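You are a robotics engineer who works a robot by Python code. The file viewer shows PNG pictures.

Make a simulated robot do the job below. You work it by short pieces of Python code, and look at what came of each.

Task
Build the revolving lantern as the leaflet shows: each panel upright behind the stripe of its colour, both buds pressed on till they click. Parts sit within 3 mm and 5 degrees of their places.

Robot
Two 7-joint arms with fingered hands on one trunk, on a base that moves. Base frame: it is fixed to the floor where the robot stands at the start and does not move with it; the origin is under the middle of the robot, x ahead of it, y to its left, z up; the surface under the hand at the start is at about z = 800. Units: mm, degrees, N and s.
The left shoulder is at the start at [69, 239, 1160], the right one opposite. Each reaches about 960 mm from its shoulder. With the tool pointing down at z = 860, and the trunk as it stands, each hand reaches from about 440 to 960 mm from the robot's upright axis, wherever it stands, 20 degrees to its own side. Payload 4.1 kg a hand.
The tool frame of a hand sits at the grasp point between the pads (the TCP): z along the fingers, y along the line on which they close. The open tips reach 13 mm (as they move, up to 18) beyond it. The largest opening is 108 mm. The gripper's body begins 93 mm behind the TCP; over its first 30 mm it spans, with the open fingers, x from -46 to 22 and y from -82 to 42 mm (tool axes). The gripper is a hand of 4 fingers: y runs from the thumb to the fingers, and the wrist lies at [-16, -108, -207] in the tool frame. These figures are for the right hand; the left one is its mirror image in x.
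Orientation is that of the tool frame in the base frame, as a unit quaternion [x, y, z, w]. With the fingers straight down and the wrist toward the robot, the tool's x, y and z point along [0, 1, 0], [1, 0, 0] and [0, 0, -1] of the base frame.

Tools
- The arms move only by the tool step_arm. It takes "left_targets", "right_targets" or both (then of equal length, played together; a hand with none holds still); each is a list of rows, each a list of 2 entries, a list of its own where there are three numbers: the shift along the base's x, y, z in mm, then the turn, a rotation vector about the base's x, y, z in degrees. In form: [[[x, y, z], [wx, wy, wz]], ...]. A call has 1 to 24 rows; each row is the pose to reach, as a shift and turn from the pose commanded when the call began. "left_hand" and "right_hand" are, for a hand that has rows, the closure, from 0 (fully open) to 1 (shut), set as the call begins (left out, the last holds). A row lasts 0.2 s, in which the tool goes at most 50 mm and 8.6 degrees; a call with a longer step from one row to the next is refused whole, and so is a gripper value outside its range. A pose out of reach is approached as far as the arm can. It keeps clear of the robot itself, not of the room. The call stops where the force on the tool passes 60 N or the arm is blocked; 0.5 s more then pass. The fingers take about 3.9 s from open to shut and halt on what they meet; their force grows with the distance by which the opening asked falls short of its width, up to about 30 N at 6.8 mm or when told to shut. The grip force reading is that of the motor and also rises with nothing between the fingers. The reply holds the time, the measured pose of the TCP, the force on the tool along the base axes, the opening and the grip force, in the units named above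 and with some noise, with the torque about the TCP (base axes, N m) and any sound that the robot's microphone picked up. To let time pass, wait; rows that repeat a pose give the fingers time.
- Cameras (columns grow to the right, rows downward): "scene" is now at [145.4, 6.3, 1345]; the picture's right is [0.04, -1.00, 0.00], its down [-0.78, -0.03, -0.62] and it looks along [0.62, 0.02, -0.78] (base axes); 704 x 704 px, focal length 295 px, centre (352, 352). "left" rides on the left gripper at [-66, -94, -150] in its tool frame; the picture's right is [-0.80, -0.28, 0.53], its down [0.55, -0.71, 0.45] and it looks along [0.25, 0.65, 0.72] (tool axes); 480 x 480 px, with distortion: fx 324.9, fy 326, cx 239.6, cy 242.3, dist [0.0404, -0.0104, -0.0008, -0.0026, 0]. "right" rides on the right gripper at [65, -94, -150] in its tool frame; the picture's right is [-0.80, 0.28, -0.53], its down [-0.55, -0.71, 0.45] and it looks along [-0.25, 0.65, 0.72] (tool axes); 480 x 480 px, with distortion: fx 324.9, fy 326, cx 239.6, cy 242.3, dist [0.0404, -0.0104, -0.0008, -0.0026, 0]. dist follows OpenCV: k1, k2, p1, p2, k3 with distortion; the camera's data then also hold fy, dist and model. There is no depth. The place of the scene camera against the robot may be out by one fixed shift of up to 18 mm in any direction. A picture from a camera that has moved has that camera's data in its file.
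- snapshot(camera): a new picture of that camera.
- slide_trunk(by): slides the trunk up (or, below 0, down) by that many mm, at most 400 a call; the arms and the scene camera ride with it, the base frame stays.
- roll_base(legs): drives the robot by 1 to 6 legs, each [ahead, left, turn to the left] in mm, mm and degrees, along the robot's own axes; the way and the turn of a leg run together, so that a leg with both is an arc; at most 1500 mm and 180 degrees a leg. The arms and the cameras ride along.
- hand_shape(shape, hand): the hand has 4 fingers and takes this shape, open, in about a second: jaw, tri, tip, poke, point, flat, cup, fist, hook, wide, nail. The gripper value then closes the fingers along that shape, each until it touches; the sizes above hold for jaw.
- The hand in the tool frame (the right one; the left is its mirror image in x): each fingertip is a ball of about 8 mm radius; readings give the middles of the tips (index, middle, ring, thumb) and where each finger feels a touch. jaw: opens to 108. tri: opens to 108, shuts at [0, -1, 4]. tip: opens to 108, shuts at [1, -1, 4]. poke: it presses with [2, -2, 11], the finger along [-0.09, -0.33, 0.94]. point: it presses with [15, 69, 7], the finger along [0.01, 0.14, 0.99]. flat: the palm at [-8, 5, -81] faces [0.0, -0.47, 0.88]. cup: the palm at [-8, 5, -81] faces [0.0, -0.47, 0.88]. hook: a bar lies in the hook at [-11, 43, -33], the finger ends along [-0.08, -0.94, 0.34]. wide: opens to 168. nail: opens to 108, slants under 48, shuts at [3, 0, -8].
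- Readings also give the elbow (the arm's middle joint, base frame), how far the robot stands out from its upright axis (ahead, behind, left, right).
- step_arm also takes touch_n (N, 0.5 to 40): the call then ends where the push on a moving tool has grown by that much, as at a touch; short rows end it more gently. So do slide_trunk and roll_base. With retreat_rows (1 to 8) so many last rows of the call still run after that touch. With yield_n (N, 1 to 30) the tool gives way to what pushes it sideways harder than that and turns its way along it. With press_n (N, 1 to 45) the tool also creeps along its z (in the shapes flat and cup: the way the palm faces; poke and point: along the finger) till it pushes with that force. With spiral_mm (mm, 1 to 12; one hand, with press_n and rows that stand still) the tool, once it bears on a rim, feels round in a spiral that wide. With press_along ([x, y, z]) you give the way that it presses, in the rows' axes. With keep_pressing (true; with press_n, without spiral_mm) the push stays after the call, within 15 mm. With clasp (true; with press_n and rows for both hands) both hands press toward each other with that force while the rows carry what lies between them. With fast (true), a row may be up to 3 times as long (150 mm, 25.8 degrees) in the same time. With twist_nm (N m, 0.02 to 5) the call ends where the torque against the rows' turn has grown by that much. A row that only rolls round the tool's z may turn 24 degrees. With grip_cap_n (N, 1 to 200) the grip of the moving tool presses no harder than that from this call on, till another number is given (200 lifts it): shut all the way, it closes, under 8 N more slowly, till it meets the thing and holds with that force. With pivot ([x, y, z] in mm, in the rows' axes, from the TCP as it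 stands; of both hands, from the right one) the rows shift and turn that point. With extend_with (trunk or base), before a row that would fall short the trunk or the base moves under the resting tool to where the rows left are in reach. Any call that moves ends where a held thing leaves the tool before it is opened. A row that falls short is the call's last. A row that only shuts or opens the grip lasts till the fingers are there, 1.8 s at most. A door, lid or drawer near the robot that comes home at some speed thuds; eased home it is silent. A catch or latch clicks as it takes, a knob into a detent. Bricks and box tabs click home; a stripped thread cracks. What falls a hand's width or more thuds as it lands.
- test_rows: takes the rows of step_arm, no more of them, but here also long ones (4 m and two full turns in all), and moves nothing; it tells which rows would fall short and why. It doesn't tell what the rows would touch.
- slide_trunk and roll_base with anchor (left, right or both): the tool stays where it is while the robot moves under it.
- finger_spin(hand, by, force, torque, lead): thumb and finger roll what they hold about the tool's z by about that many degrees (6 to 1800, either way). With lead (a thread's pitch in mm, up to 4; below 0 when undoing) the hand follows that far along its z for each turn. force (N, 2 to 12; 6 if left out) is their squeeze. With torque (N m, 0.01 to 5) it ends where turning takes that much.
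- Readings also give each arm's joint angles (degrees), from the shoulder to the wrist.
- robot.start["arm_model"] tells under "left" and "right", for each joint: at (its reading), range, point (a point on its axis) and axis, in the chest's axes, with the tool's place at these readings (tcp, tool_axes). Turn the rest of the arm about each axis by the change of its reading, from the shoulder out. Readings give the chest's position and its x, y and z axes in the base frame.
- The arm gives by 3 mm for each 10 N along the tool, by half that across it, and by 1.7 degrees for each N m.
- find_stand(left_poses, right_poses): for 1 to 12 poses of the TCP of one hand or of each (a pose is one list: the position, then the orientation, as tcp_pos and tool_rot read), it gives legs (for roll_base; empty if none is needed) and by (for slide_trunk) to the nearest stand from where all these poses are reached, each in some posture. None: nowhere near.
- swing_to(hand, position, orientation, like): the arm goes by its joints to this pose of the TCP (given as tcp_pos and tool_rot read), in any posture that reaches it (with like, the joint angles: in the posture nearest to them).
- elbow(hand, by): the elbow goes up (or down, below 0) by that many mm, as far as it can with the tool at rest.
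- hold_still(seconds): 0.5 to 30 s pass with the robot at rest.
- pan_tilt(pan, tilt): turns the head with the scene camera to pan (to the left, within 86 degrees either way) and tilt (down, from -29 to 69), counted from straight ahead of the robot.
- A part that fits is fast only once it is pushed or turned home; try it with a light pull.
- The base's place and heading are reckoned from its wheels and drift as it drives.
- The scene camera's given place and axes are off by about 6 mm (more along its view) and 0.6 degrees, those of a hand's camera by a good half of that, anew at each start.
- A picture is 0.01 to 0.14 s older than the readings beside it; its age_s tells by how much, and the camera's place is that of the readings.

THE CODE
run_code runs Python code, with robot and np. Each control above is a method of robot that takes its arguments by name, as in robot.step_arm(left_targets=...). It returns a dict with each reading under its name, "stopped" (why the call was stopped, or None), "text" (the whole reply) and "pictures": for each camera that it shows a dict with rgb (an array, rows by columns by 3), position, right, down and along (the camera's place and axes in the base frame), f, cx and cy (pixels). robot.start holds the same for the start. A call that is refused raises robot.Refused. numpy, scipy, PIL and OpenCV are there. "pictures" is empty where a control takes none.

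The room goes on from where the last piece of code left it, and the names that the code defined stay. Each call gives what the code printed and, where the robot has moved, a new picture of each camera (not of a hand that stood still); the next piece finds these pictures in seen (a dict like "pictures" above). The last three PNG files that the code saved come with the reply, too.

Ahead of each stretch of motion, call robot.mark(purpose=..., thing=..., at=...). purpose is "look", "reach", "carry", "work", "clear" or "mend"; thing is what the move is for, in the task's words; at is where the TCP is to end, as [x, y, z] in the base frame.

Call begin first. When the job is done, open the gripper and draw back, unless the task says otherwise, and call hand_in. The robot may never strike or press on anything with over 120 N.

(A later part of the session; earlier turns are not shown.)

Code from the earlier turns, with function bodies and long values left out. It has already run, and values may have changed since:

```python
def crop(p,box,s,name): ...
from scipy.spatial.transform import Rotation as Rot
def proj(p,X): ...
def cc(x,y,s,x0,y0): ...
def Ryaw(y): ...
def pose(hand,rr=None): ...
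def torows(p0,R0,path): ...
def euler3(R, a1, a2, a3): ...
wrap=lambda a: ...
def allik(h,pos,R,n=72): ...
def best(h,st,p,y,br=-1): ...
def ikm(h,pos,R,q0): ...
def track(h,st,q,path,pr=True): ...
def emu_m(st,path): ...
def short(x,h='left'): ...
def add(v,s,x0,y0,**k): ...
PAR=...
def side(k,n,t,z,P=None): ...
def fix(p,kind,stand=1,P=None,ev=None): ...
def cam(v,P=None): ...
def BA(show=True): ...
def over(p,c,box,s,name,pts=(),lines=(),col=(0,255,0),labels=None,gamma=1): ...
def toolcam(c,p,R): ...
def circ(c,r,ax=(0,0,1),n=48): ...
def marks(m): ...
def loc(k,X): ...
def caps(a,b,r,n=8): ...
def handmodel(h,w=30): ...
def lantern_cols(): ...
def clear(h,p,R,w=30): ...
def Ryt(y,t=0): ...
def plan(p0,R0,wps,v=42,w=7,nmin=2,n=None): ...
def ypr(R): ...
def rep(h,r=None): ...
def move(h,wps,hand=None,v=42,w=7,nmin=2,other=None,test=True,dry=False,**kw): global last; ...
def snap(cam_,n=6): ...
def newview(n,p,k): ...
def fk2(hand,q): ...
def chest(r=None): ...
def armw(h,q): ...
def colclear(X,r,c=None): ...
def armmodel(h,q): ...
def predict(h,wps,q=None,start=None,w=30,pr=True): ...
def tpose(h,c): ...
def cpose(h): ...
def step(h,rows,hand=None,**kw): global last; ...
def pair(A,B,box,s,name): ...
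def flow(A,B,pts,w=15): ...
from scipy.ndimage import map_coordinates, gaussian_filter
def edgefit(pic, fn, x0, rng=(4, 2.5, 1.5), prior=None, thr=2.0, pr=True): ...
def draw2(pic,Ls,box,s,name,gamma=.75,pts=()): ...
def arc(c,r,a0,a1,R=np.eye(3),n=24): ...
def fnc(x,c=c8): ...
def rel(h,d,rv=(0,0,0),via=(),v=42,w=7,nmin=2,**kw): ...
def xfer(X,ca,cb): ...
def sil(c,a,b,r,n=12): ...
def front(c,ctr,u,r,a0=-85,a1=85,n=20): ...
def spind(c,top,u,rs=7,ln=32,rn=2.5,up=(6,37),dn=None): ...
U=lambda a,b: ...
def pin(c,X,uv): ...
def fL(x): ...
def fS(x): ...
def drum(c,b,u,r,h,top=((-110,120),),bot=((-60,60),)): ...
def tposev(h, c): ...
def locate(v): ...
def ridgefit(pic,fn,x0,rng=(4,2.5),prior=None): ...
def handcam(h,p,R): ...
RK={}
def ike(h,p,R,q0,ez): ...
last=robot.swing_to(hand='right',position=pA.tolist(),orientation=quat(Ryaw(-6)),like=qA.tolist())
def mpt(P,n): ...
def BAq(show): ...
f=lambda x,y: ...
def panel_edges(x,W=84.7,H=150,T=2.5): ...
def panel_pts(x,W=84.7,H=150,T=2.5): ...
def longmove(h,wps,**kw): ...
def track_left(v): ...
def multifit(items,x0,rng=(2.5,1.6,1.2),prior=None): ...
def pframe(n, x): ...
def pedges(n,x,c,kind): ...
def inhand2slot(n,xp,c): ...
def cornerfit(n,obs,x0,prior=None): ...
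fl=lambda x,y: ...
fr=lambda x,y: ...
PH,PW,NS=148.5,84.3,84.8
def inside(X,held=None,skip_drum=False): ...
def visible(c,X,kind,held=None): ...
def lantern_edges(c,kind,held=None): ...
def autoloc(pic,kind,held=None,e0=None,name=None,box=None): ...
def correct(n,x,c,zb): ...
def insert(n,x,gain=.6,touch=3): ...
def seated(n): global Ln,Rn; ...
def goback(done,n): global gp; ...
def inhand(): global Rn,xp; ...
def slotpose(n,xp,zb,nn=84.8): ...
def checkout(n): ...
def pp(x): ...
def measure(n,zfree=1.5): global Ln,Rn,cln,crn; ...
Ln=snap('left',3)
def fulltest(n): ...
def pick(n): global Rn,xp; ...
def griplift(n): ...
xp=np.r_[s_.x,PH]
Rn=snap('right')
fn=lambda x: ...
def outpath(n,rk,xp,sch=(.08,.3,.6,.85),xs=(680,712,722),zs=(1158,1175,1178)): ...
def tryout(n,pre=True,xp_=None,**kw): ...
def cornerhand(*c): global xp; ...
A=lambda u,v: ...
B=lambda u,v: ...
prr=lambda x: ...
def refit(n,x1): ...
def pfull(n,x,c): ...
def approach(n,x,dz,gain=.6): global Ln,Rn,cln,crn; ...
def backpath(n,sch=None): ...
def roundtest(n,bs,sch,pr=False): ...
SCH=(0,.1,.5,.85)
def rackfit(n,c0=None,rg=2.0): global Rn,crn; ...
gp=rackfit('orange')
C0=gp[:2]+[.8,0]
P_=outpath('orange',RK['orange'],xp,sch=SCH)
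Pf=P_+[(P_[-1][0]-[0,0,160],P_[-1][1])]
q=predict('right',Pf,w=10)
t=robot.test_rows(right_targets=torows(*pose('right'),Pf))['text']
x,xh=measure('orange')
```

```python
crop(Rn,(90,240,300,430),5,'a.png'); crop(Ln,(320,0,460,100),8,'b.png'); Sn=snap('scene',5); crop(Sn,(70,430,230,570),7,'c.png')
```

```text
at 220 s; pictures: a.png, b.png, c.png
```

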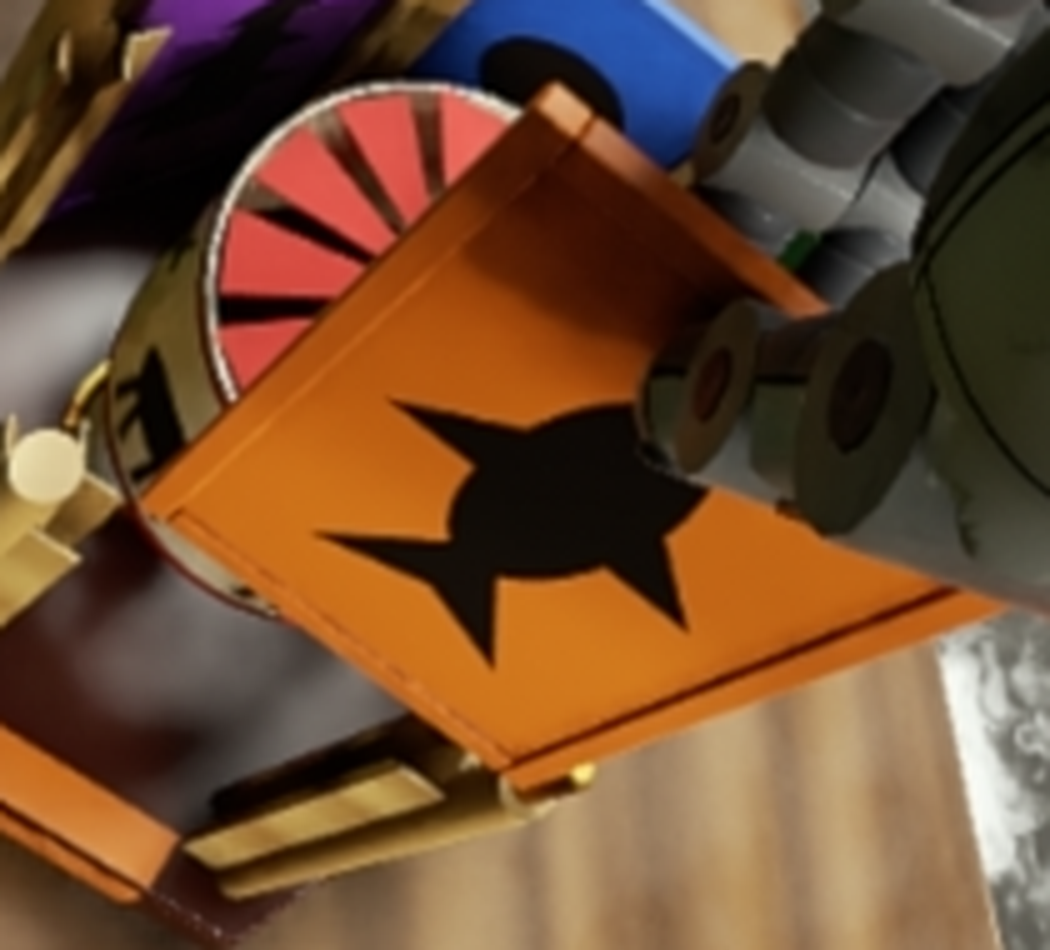

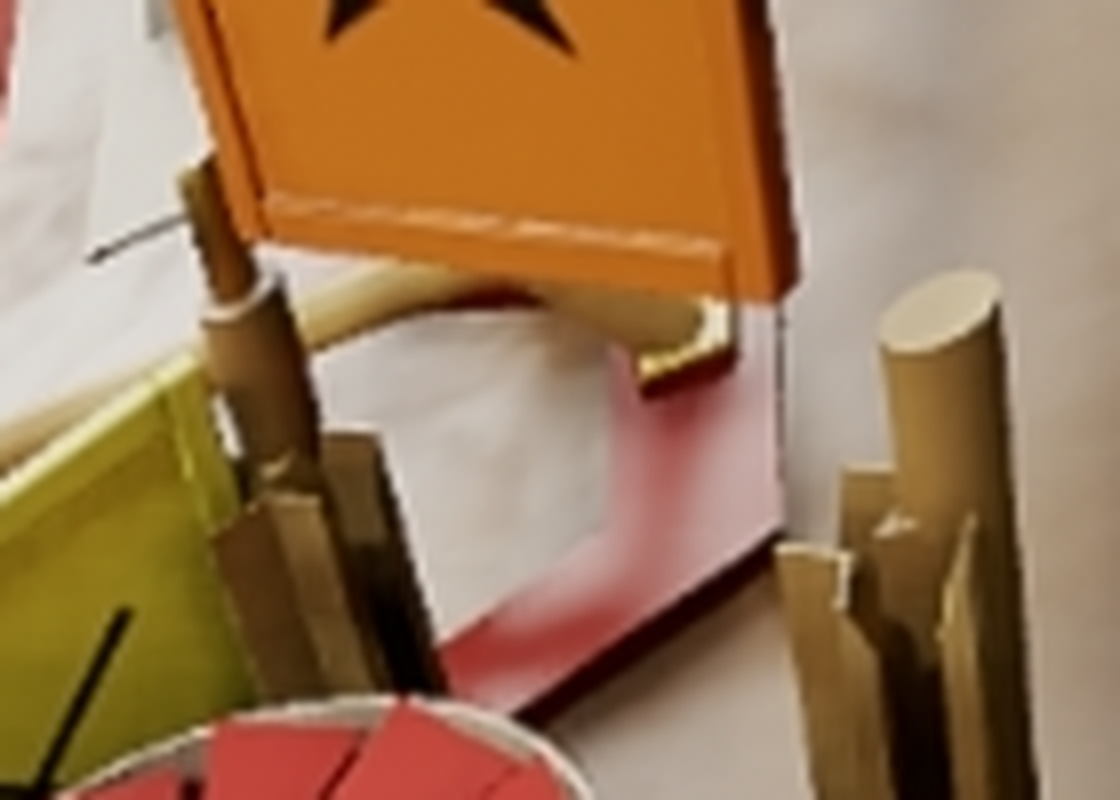

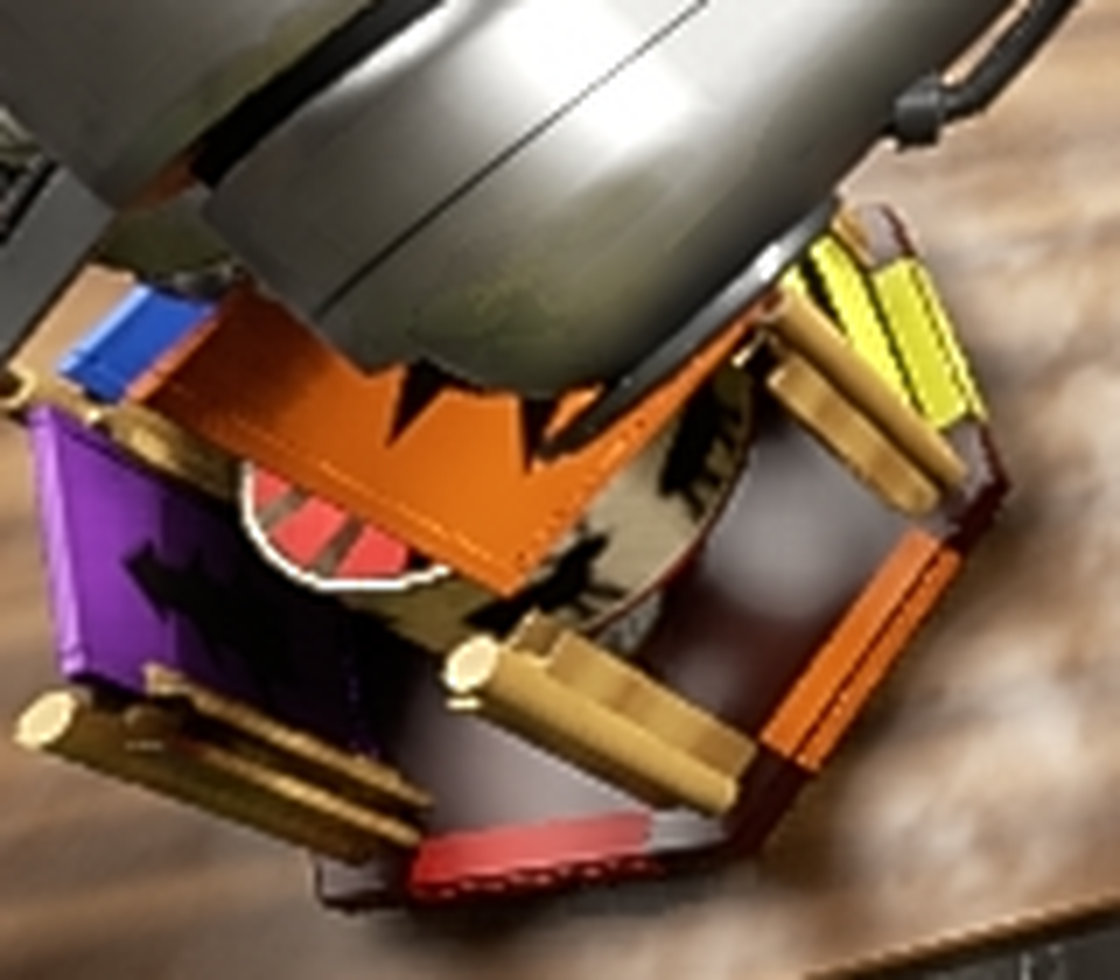

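```python
A=lambda u,v:cc(u,v,5,90,240); B=lambda u,v:cc(u,v,8,320,0)
x1=cornerfit('orange',[(crn,(1,1,1),A(555,82)),(crn,(1,-1,0),A(141,510)),(crn,(-1,-1,0),A(523,790)),(cln,(1,1,0),B(776,304)),(cln,(1,-1,0),B(800,283)),(cln,(-1,1,0),B(240,237))],x,prr)
x=refit('orange',x1)
b,Rp=pframe('orange',x); pinp=mpt(PAR,'OYp'); print('pin in panel frame',Rp.T@(pinp-b), loc('O',pinp))
h_=robot.hold_still if False else None
print(last['right_contact_force'])
```

```text
corners [ 88.76   6.43 984.09   1.29  -1.97   3.59 148.5   84.3 ] [-0.1 -0.1 -0.7 -0.6  0.2  0.7 -0.5  0.5  0.1 -0.9 -0.4  0.6  0.  -0. ]
fit [ 88.53   5.64 984.3    1.16  -1.78   3.78 148.43  84.  ] +- [0.05 0.11 0.08 0.06 0.07 0.09 0.13 0.12] [(69, 74, 0.18), (30, 66, 0.0)]
in hand [ -5.57  -1.5  -10.64   2.8   -0.82   8.63 148.43]
pin in panel frame [-46.29   1.99 -11.64] [ 89.34  51.58 997.36]
[0.5, -0.3, 0.6]
at 220 s; pictures: a.png, b.png
```

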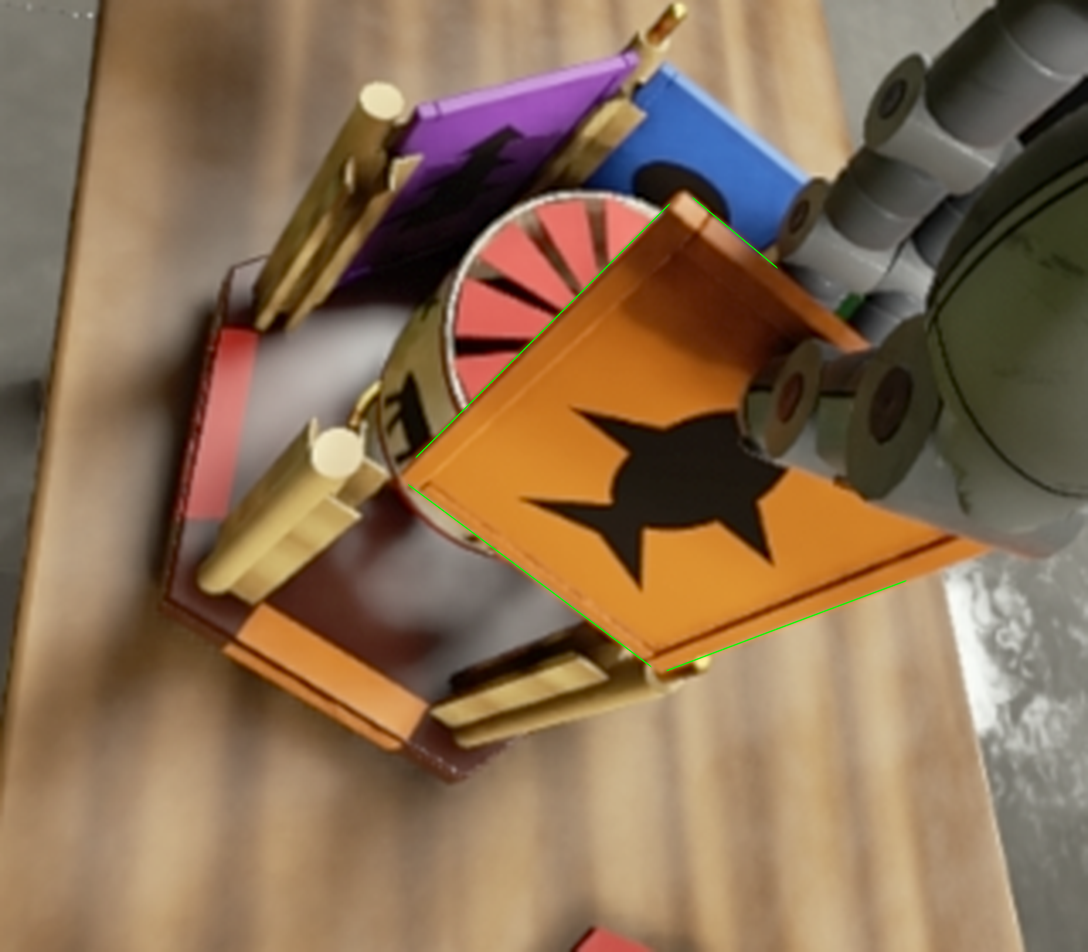

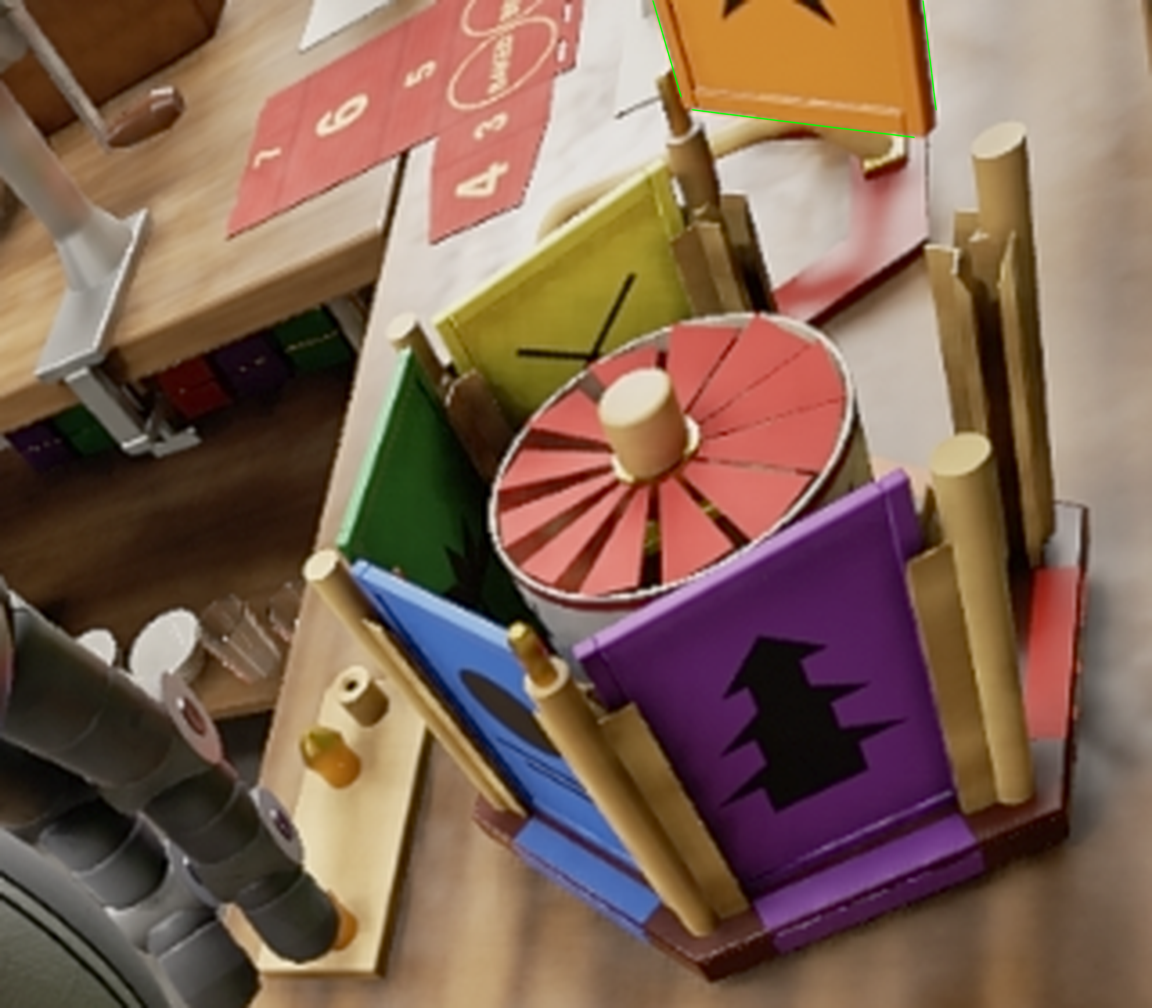

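```python
def approach(n,x,dz,gain=1.):
    global Rn,Ln,crn,cln,xg
    p,R=tposev('right',crn); b,Rp=pframe(n,x); x1=np.array([NS,0,x[2]-dz,*(x[3:6]*(1-gain)),PH,PW]); b1,R1_=pframe(n,x1); dR=R1_@Rp.T; xg=x1
    d=b1+dR@(p-b)-p; rv=np.degrees(Rot.from_matrix(dR).as_rotvec()); print(d,rv)
    step('right',[[*(d[:2]*a),d[2]*b_,*(rv*a)] for a,b_ in[(.35,.02),(.75,.08),(1,.2),(1,.45),(1,.75),(1,1)]],touch_n=3)
    Rn=snap('right'); Ln=snap('left'); h=pframe(n,x1); crn,Er=autoloc(Rn,'R',h); cln,El=autoloc(Ln,'L',h)
    x=multifit([(Rn,lambda x:pedges(n,x,crn,'R')),(Ln,lambda x:pedges(n,x,cln,'L'))],x1,rng=(3,2.2),prior=prr)
    return refit(n,x)
x=approach('orange',(x+x1)/2,14)
```

```text
[ -1.08   1.37 -13.67] [2.13 0.67 3.69]
right t 222.9 stop None [ 495.8  522.5 1110. ] ypr [59.24 -2.98  0.82] F [-0.4, -0.1, -0.6] T [0.0, -0.01, 0.02] w 0.7 gf 15.4 q [ 66.  29. -81. 122.  29. -73.  73.] tips [[8.7, 6.5, 5.4], [-10.0, 4.9, 3.1], [-27.1, 1.8, 0.1], [-0.1, -10.2, 3.1]]
   > right_touch: [[7.7, 1.6, 4.8], [-9.8, -1.1, 3.0], [-26.4, -3.3, -1.1], [-0.1, -5.3, 3.9]]
   > right joints allow a turn about the tool's z of: [100.0, -230.0]
fit [ 0.53  1.2   0.7   0.01 -0.01 -0.08] +- [0.25 0.24 0.21 0.04 0.04 0.03] [(149, 168, 0.13)]
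fit [-0.54  0.07  0.88 -0.02  0.11 -0.03] +- [0.22 0.23 0.17 0.03 0.03 0.03] [(202, 224, 0.11)]
fit [ 85.66  -1.11 969.47   0.21  -0.25  -0.17 148.48  83.89] +- [0.05 0.08 0.08 0.06 0.06 0.09 0.1  0.1 ] [(73, 74, 0.18), (40, 66, 0.05)]
fit [ 85.65  -1.12 969.47   0.2   -0.27  -0.16 148.48  83.9 ] +- [0.05 0.08 0.08 0.06 0.06 0.08 0.1  0.1 ] [(71, 74, 0.17), (40, 66, 0.01)]
in hand [ -5.32  -1.19 -10.74   3.35  -1.19   8.34 148.48]
at 223 s; pictures: scene, right, a.png, b.png
```

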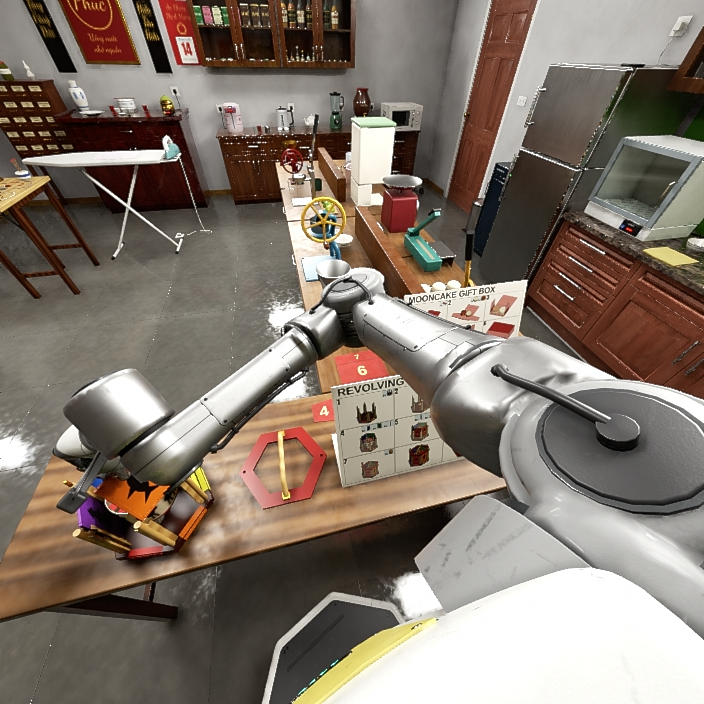

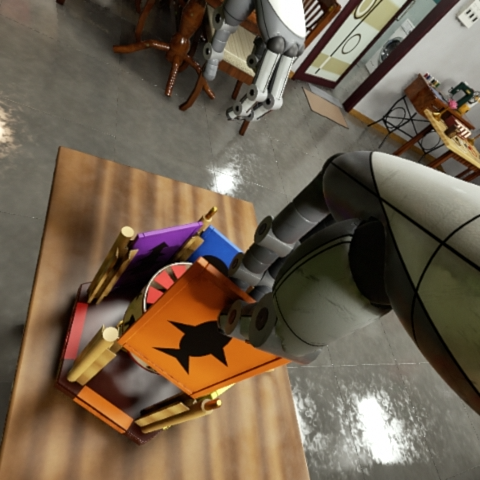

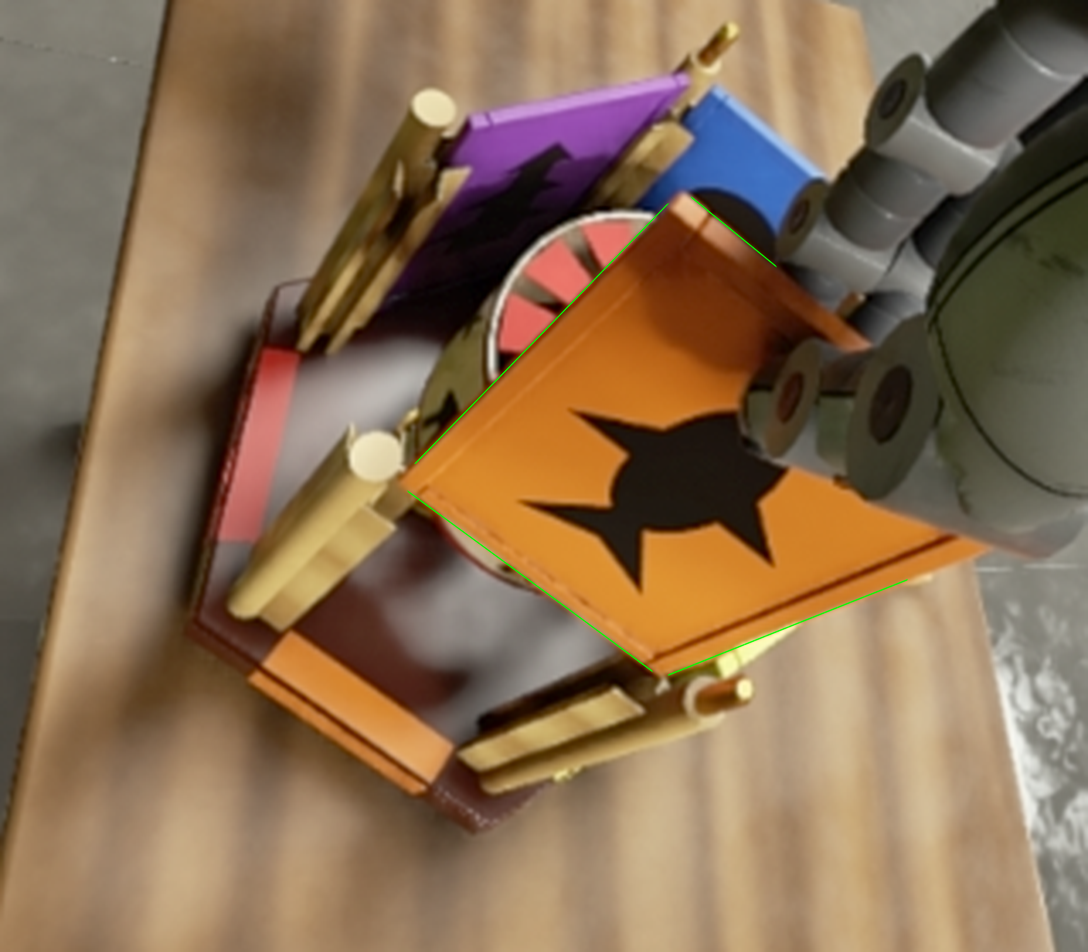

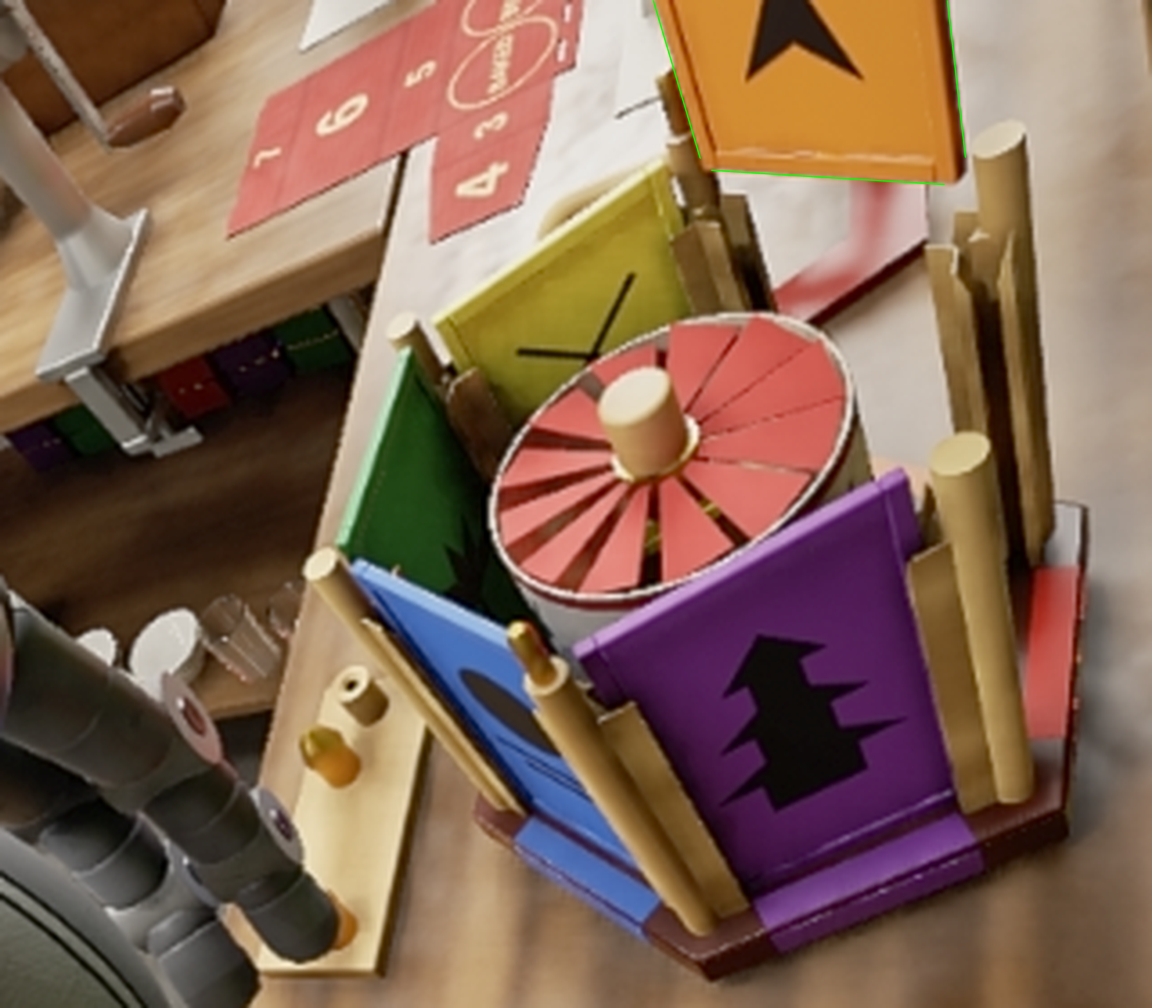

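```python
insert('orange',x,gain=.3); seated('orange')
```

```text
[ 1.46 -0.28  0.01] [ 0.1   0.03 -0.05] [ 1.62 -0.82  0.03]
  pred [496. 522. 968.] [ 55.  24. -89. 106.  15. -60.  72.] elbow [ 532.   83. 1211.] arm 161 hand 8 leaflet 69
right t 230.4 stop stopped in row 24 (right hand): the force on the tool changed by as much as was asked; the commanded pose now lies on the row's line, as far along as the tool got [497.2 521.8 966.9] ypr [58.99 -3.04  0.61] F [0.4, 0.1, 0.8] T [-0.02, -0.03, -0.05] w 0.1 gf 15.1 q [ 54.  25. -89. 107.  14. -61.  72.] tips [[10.6, 5.6, 4.7], [-10.0, 4.9, 3.1], [-27.8, 2.9, -0.9], [0.9, -11.1, 2.6]]
   > right_touch: [[10.1, 0.8, 4.8], [-10.0, -0.8, 2.7], [-27.1, -2.9, -1.5], [0.0, -5.1, 2.8]]
   > right joints allow a turn about the tool's z of: [80.0, -170.0]
   > stopped in row 24 (right hand): the force on the tool changed by as much as was asked; the commanded pose now lies on the row's line, as far along as the tool got
went 143.10000000000002 of 142.33592100655812
fit [-1.1  -0.23  0.52 -0.04  0.19 -0.06] +- [0.17 0.17 0.15 0.04 0.04 0.02] [(129, 138, 0.19)]
fit [-0.55  0.15  0.63 -0.    0.11 -0.02] +- [0.23 0.24 0.17 0.03 0.03 0.02] [(215, 236, 0.12)]
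at 231 s; pictures: scene, right, a.png, b.png
```

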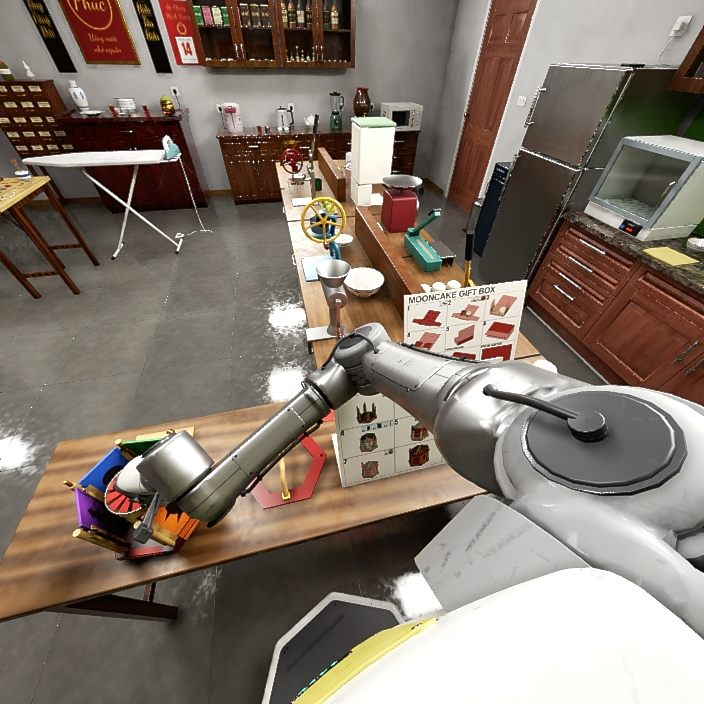

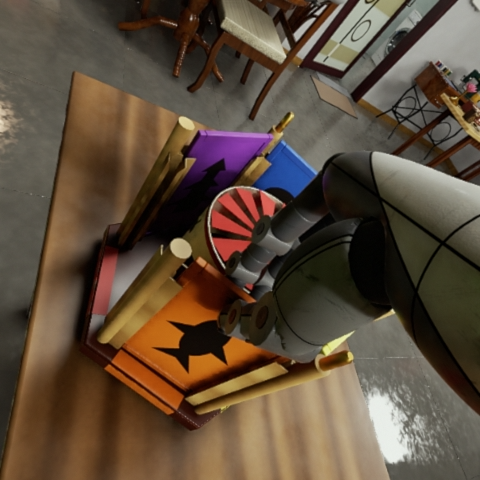

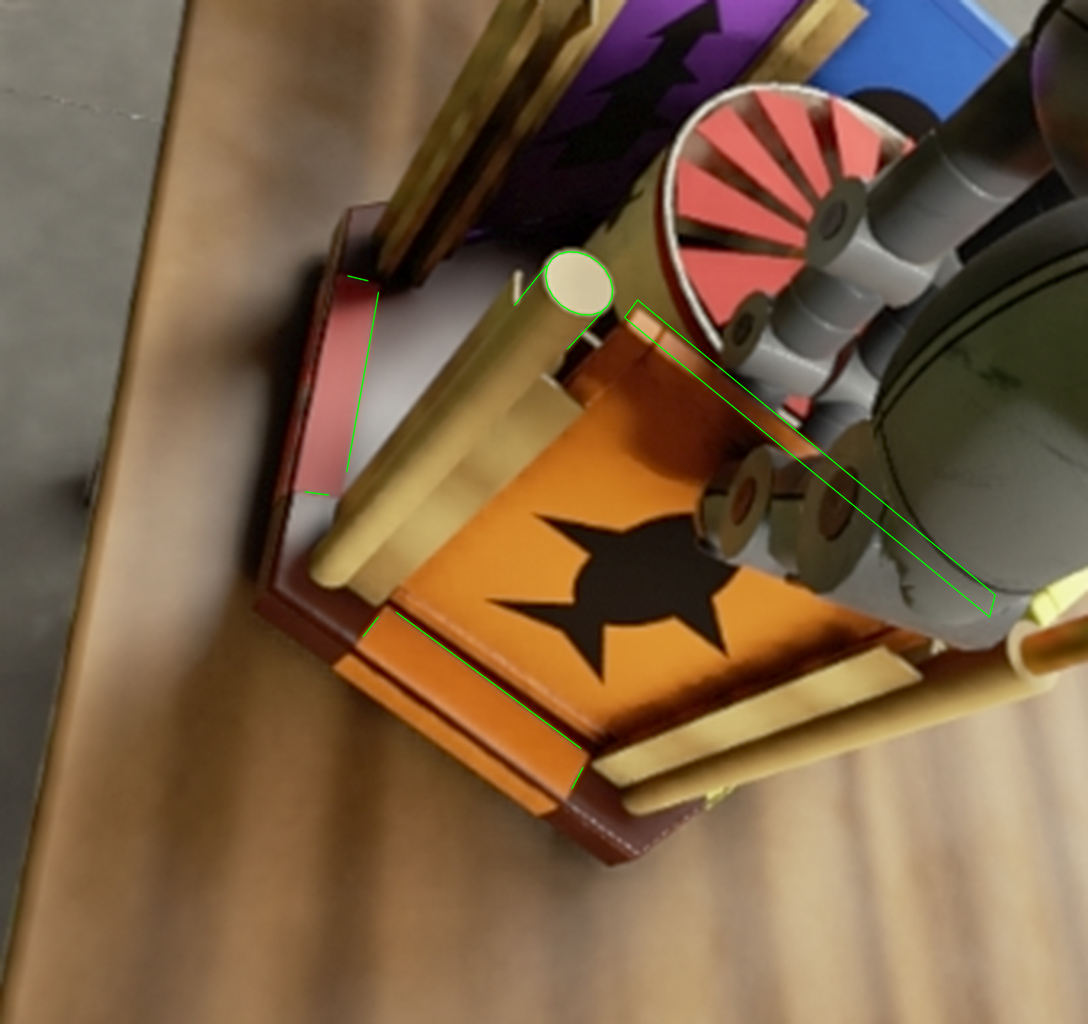

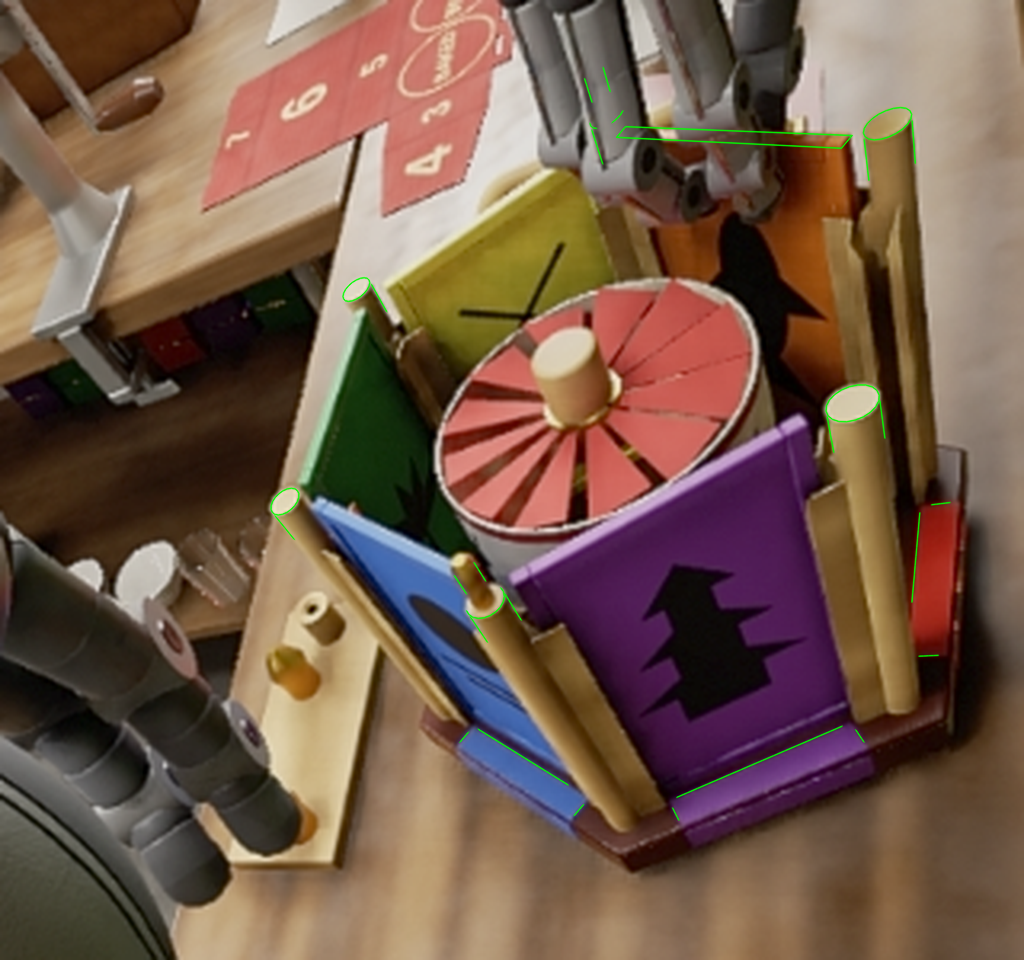

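```python
for bs in [(.06,.35,.68,.95),(.15,.6,.95,1),(.3,.9,1,1)]:
    roundtest('red',bs,(0,.1,.5,.85),pr=True)
```

```text
pred [ 497.  522. 1039.] [ 61.  27. -86. 115.  22. -67.  72.] elbow [ 555.   86. 1252.] arm 171 hand 17 leaflet 75
  pred [ 558.  452. 1120.] [ 67.  41. -80. 124.  36. -69.  69.] elbow [ 582.   20. 1329.] arm 227 hand 43 leaflet 110
  pred [ 715.  230. 1155.] [ 62.  73. -73. 124.  48. -55.  61.] elbow [ 524. -168. 1405.] arm 309 hand 117 leaflet 176
  pred [ 700. -130. 1160.] [ 43. 114. -78. 121.  54. -20.  55.] elbow [ 329. -291. 1541.] arm 456 hand 333 leaflet 226
  pred [ 559. -395. 1125.] [  63.  128. -127.  103.   38.   10.   65.] elbow [ 224. -302. 1562.] arm 707 hand 642 leaflet 214
  pred [ 498. -439. 1034.] [  97.  131. -164.   94.   48.   11.   47.] elbow [ 196. -320. 1491.] arm 720 hand 841 leaflet 225
  pred [ 498. -439.  994.] [ 111.  133. -177.   90.   50.   10.   43.] elbow [ 198. -324. 1455.] arm 717 hand 850 leaflet 205
  pred [ 497. -441.  956.] [ 123.  135. -188.   84.   50.   11.   41.] elbow [ 203. -323. 1421.] arm 713 hand 846 leaflet 192
  pred [ 497. -441. 1118.] [  66.  132. -136.  100.   41.   16.   60.] elbow [ 194. -302. 1563.] arm 714 hand 848 leaflet 197
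  pred [ 634. -385. 1158.] [  39.  123. -101.   97.   29.   11.   86.] elbow [ 278. -291. 1575.] arm 715 hand 833 leaflet 244
  pred [ 712. -150. 1175.] [  4. 116. -40. 120.  45. -29.  84.] elbow [ 336. -278. 1561.] arm 697 hand 635 leaflet 233
  pred [ 722.  150. 1178.] [ 42.  66. -45. 128.  40. -93.  84.] elbow [ 501. -178. 1322.] arm 468 hand 399 leaflet 187
  pred [ 608.  417. 1182.] [  62.   28.  -61.  119.   35. -119.  104.] elbow [ 565.   90. 1275.] arm 348 hand 188 leaflet 132
  pred [ 470.  604. 1167.] [  71.   -3.  -70.   97.   33. -122.  116.] elbow [ 485.  284. 1280.] arm 267 hand 162 leaflet 131
  pred [ 470.  604. 1125.] [  69.   -3.  -74.   95.   30. -118.  118.] elbow [ 481.  277. 1261.] arm 245 hand 136 leaflet 182
  pred [470. 604. 965.] [  59.   -5.  -88.   81.   23. -101.  122.] elbow [ 450.  261. 1202.] arm 169 hand 6 leaflet 153
(0.06, 0.35, 0.68, 0.95) (0, 0.1, 0.5, 0.85) [ 123.  135. -188.   84.   50.   11.   41.] [  59.   -5.  -88.   81.   23. -101.  122.] every row is in reach
  pred [ 497.  522. 1039.] [ 61.  27. -86. 115.  22. -67.  72.] elbow [ 555.   86. 1252.] arm 171 hand 17 leaflet 75
  pred [ 558.  452. 1120.] [ 66.  39. -79. 124.  35. -74.  74.] elbow [ 581.   27. 1319.] arm 227 hand 43 leaflet 110
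  pred [ 715.  230. 1155.] [ 59.  69. -70. 125.  42. -69.  77.] elbow [ 531. -155. 1384.] arm 308 hand 117 leaflet 169
  pred [ 700. -130. 1160.] [ 37. 113. -72. 124.  40. -32.  83.] elbow [ 333. -290. 1538.] arm 438 hand 336 leaflet 224
  pred [ 559. -395. 1125.] [  76.  131. -136.   98.    7.   11.   95.] elbow [ 202. -310. 1541.] arm 687 hand 622 leaflet 214
  pred [ 498. -439. 1034.] [ 105.  137. -166.   87.    9.   14.   80.] elbow [ 167. -321. 1461.] arm 720 hand 836 leaflet 231
  pred [ 498. -439.  994.] [ 116.  139. -176.   82.   10.   13.   77.] elbow [ 170. -322. 1425.] arm 716 hand 850 leaflet 210
  pred [ 497. -441.  956.] [ 125.  142. -184.   76.   10.   14.   74.] elbow [ 174. -319. 1390.] arm 711 hand 846 leaflet 196
  pred [ 497. -441. 1118.] [  81.  137. -144.   93.    8.   18.   87.] elbow [ 160. -309. 1531.] arm 713 hand 848 leaflet 202
  pred [ 634. -385. 1158.] [  59.  123. -117.   91.    3.   14.  108.] elbow [ 263. -301. 1556.] arm 716 hand 833 leaflet 246
  pred [ 712. -150. 1175.] [-29. 133. -25. 109.  -6.  -7. 147.] elbow [ 379. -207. 1630.] arm 676 hand 635 leaflet 235
  pred [ 722.  150. 1178.] [-45. 172.   2. 118.  19. -19. 166.] elbow [ 461.   52. 1676.] arm 449 hand 399 leaflet 248
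  pred [ 608.  417. 1182.] [-29. 218.  14. 116.  54.  -3. 179.] elbow [ 295.  321. 1651.] arm 352 hand 188 leaflet 255
  pred [ 470.  604. 1167.] [  1. 256.  19.  97.  58.  35. 212.] elbow [  91.  406. 1492.] arm 351 hand 162 leaflet 359
  pred [ 470.  604. 1125.] [ -2. 259.  20.  96.  60.  32. 213.] elbow [  97.  412. 1470.] arm 314 hand 136 leaflet 494
  pred [470. 604. 965.] [-32. 278.  -6.  83.  73.  29. 218.] elbow [ 114.  412. 1339.] arm 175 hand 6 leaflet 448
(0.15, 0.6, 0.95, 1) (0, 0.1, 0.5, 0.85) [ 125.  142. -184.   76.   10.   14.   74.] [-32. 278.  -6.  83.  73.  29. 218.] every row is in reach
  pred [ 497.  522. 1039.] [ 61.  27. -86. 115.  22. -67.  72.] elbow [ 555.   86. 1252.] arm 171 hand 17 leaflet 75
  pred [ 558.  452. 1120.] [ 65.  37. -77. 124.  32. -83.  82.] elbow [ 577.   41. 1304.] arm 227 hand 43 leaflet 109
  pred [ 715.  230. 1155.] [ 58.  63. -66. 125.  39. -86.  92.] elbow [ 543. -128. 1357.] arm 305 hand 118 leaflet 159
  pred [ 700. -130. 1160.] [ 31. 113. -66. 124.  40. -34.  86.] elbow [ 335. -289. 1538.] arm 416 hand 336 leaflet 206
  pred [ 559. -395. 1125.] [  78.  131. -138.   96.    1.   11.  100.] elbow [ 199. -311. 1537.] arm 682 hand 618 leaflet 215
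  pred [ 498. -439. 1034.] [ 106.  138. -166.   85.    3.   15.   85.] elbow [ 162. -321. 1455.] arm 720 hand 836 leaflet 231
  pred [ 498. -439.  994.] [ 117.  140. -175.   81.    3.   14.   82.] elbow [ 166. -321. 1419.] arm 715 hand 850 leaflet 208
  pred [ 497. -441.  956.] [ 126.  143. -183.   75.    3.   15.   79.] elbow [ 170. -318. 1385.] arm 710 hand 846 leaflet 192
  pred [ 497. -441. 1118.] [  83.  138. -144.   92.    2.   18.   92.] elbow [ 155. -310. 1525.] arm 712 hand 848 leaflet 199
  pred [ 634. -385. 1158.] [  63.  123. -120.   90.   -2.   15.  112.] elbow [ 260. -303. 1552.] arm 716 hand 833 leaflet 248
  pred [ 712. -150. 1175.] [-30. 134. -25. 106. -19.  -4. 160.] elbow [ 383. -202. 1632.] arm 665 hand 635 leaflet 235
  pred [ 722.  150. 1178.] [-44. 176.  -1. 116.   8. -15. 180.] elbow [ 457.   74. 1679.] arm 439 hand 399 leaflet 251
  pred [ 608.  417. 1182.] [-29. 219.  11. 114.  36.   1. 196.] elbow [ 293.  324. 1649.] arm 341 hand 188 leaflet 259
  pred [ 470.  604. 1167.] [ -4. 251.  20.  95.  47.  31. 220.] elbow [ 110.  402. 1522.] arm 341 hand 162 leaflet 360
  pred [ 470.  604. 1125.] [ -7. 254.  20.  94.  49.  28. 221.] elbow [ 117.  410. 1498.] arm 312 hand 136 leaflet 495
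  pred [470. 604. 965.] [-34. 271.  -0.  82.  59.  23. 225.] elbow [ 136.  421. 1372.] arm 175 hand 6 leaflet 446
(0.3, 0.9, 1, 1) (0, 0.1, 0.5, 0.85) [ 126.  143. -183.   75.    3.   15.   79.] [-34. 271.  -0.  82.  59.  23. 225.] every row is in reach
at 231 s; pictures: scene
```

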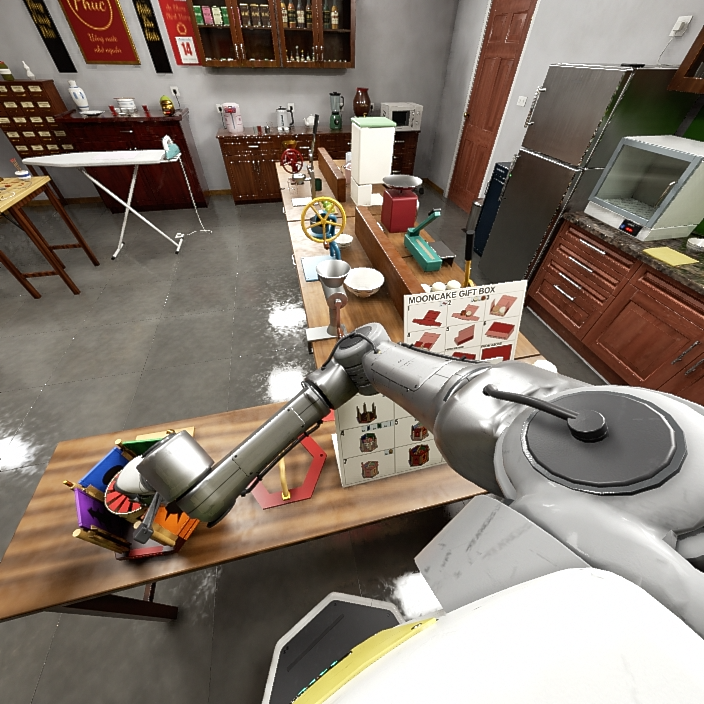

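```python
BS=(.06,.3,.6,.9); C0=RK['red'][:2]+[1,0]
roundtest('red',BS,SCH)
goback('orange','red'); tryout('red',sch=SCH)
```

```text
(0.06, 0.3, 0.6, 0.9) (0, 0.1, 0.5, 0.85) [  48.  100. -144.   92.  102.   40.   19.] [ 68.  -3. -96.  83.  34. -97. 131.] every row is in reach
  pred [ 497.  522. 1039.] [ 61.  27. -86. 115.  22. -67.  72.] elbow [ 555.   86. 1252.] arm 171 hand 18 leaflet 75
  pred [ 558.  452. 1120.] [ 67.  41. -80. 124.  36. -69.  69.] elbow [ 582.   20. 1329.] arm 227 hand 44 leaflet 110
  pred [ 715.  230. 1155.] [ 62.  73. -74. 123.  49. -53.  57.] elbow [ 523. -170. 1409.] arm 309 hand 117 leaflet 176
  pred [ 700. -130. 1160.] [ 45. 113. -79. 121.  64. -19.  42.] elbow [ 329. -291. 1541.] arm 460 hand 332 leaflet 227
  pred [ 559. -395. 1125.] [  43.  126. -112.  105.   58.   15.   49.] elbow [ 255. -291. 1582.] arm 706 hand 641 leaflet 215
  pred [ 498. -439. 1034.] [  55.  117. -137.  100.   88.   25.   22.] elbow [ 290. -304. 1535.] arm 709 hand 846 leaflet 221
  pred [ 498. -439.  994.] [  53.  108. -142.   96.   96.   32.   19.] elbow [ 333. -300. 1505.] arm 697 hand 850 leaflet 200
right t 232.1 stop None [497.7 521.5 966.2] ypr [59.09 -3.09  0.86] F [0.0, 0.5, -0.5] T [-0.01, -0.04, 0.0] w 13.9 gf 0.1 q [ 54.  25. -89. 107.  14. -61.  72.] tips [[9.7, 15.2, 4.1], [-10.4, 13.4, 3.9], [-27.8, 14.9, -0.3], [0.3, -16.7, 2.9]]
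   > left_mean force: [0.07, 0.15, 0.23]
   > right_mean force: [0.2, 0.24, 0.18]
   > right joints allow a turn about the tool's z of: [80.0, -170.0]
v 60
right t 238.6 stop None [ 497.1 -440.1  992.7] ypr [-2.43  0.17  0.32] F [-0.6, -0.3, 0.0] T [0.0, 0.02, 0.0] w 13.2 gf 0.1 q [-41.  47.  42.  96.  70. -53. -14.] tips [[9.0, 13.3, 4.6], [-9.0, 13.2, 5.0], [-27.8, 14.9, -0.3], [-0.1, -14.8, 2.5]]
   > right joints allow a turn about the tool's z of: [220.0, -160.0]
[86.4, -282.5, 1230.6]
fit [ 499.37 -447.2     0.22] +- [0.15 0.1  0.34] [(27, 46, 0.06)]
moved by [ 3.19 -2.42]
{'sch': (0, 0.1, 0.5, 0.85)} [  54.   -7.  -81.   77.   16. -103.  114.] every row is in reach
at 239 s; pictures: scene, right, a.png
```

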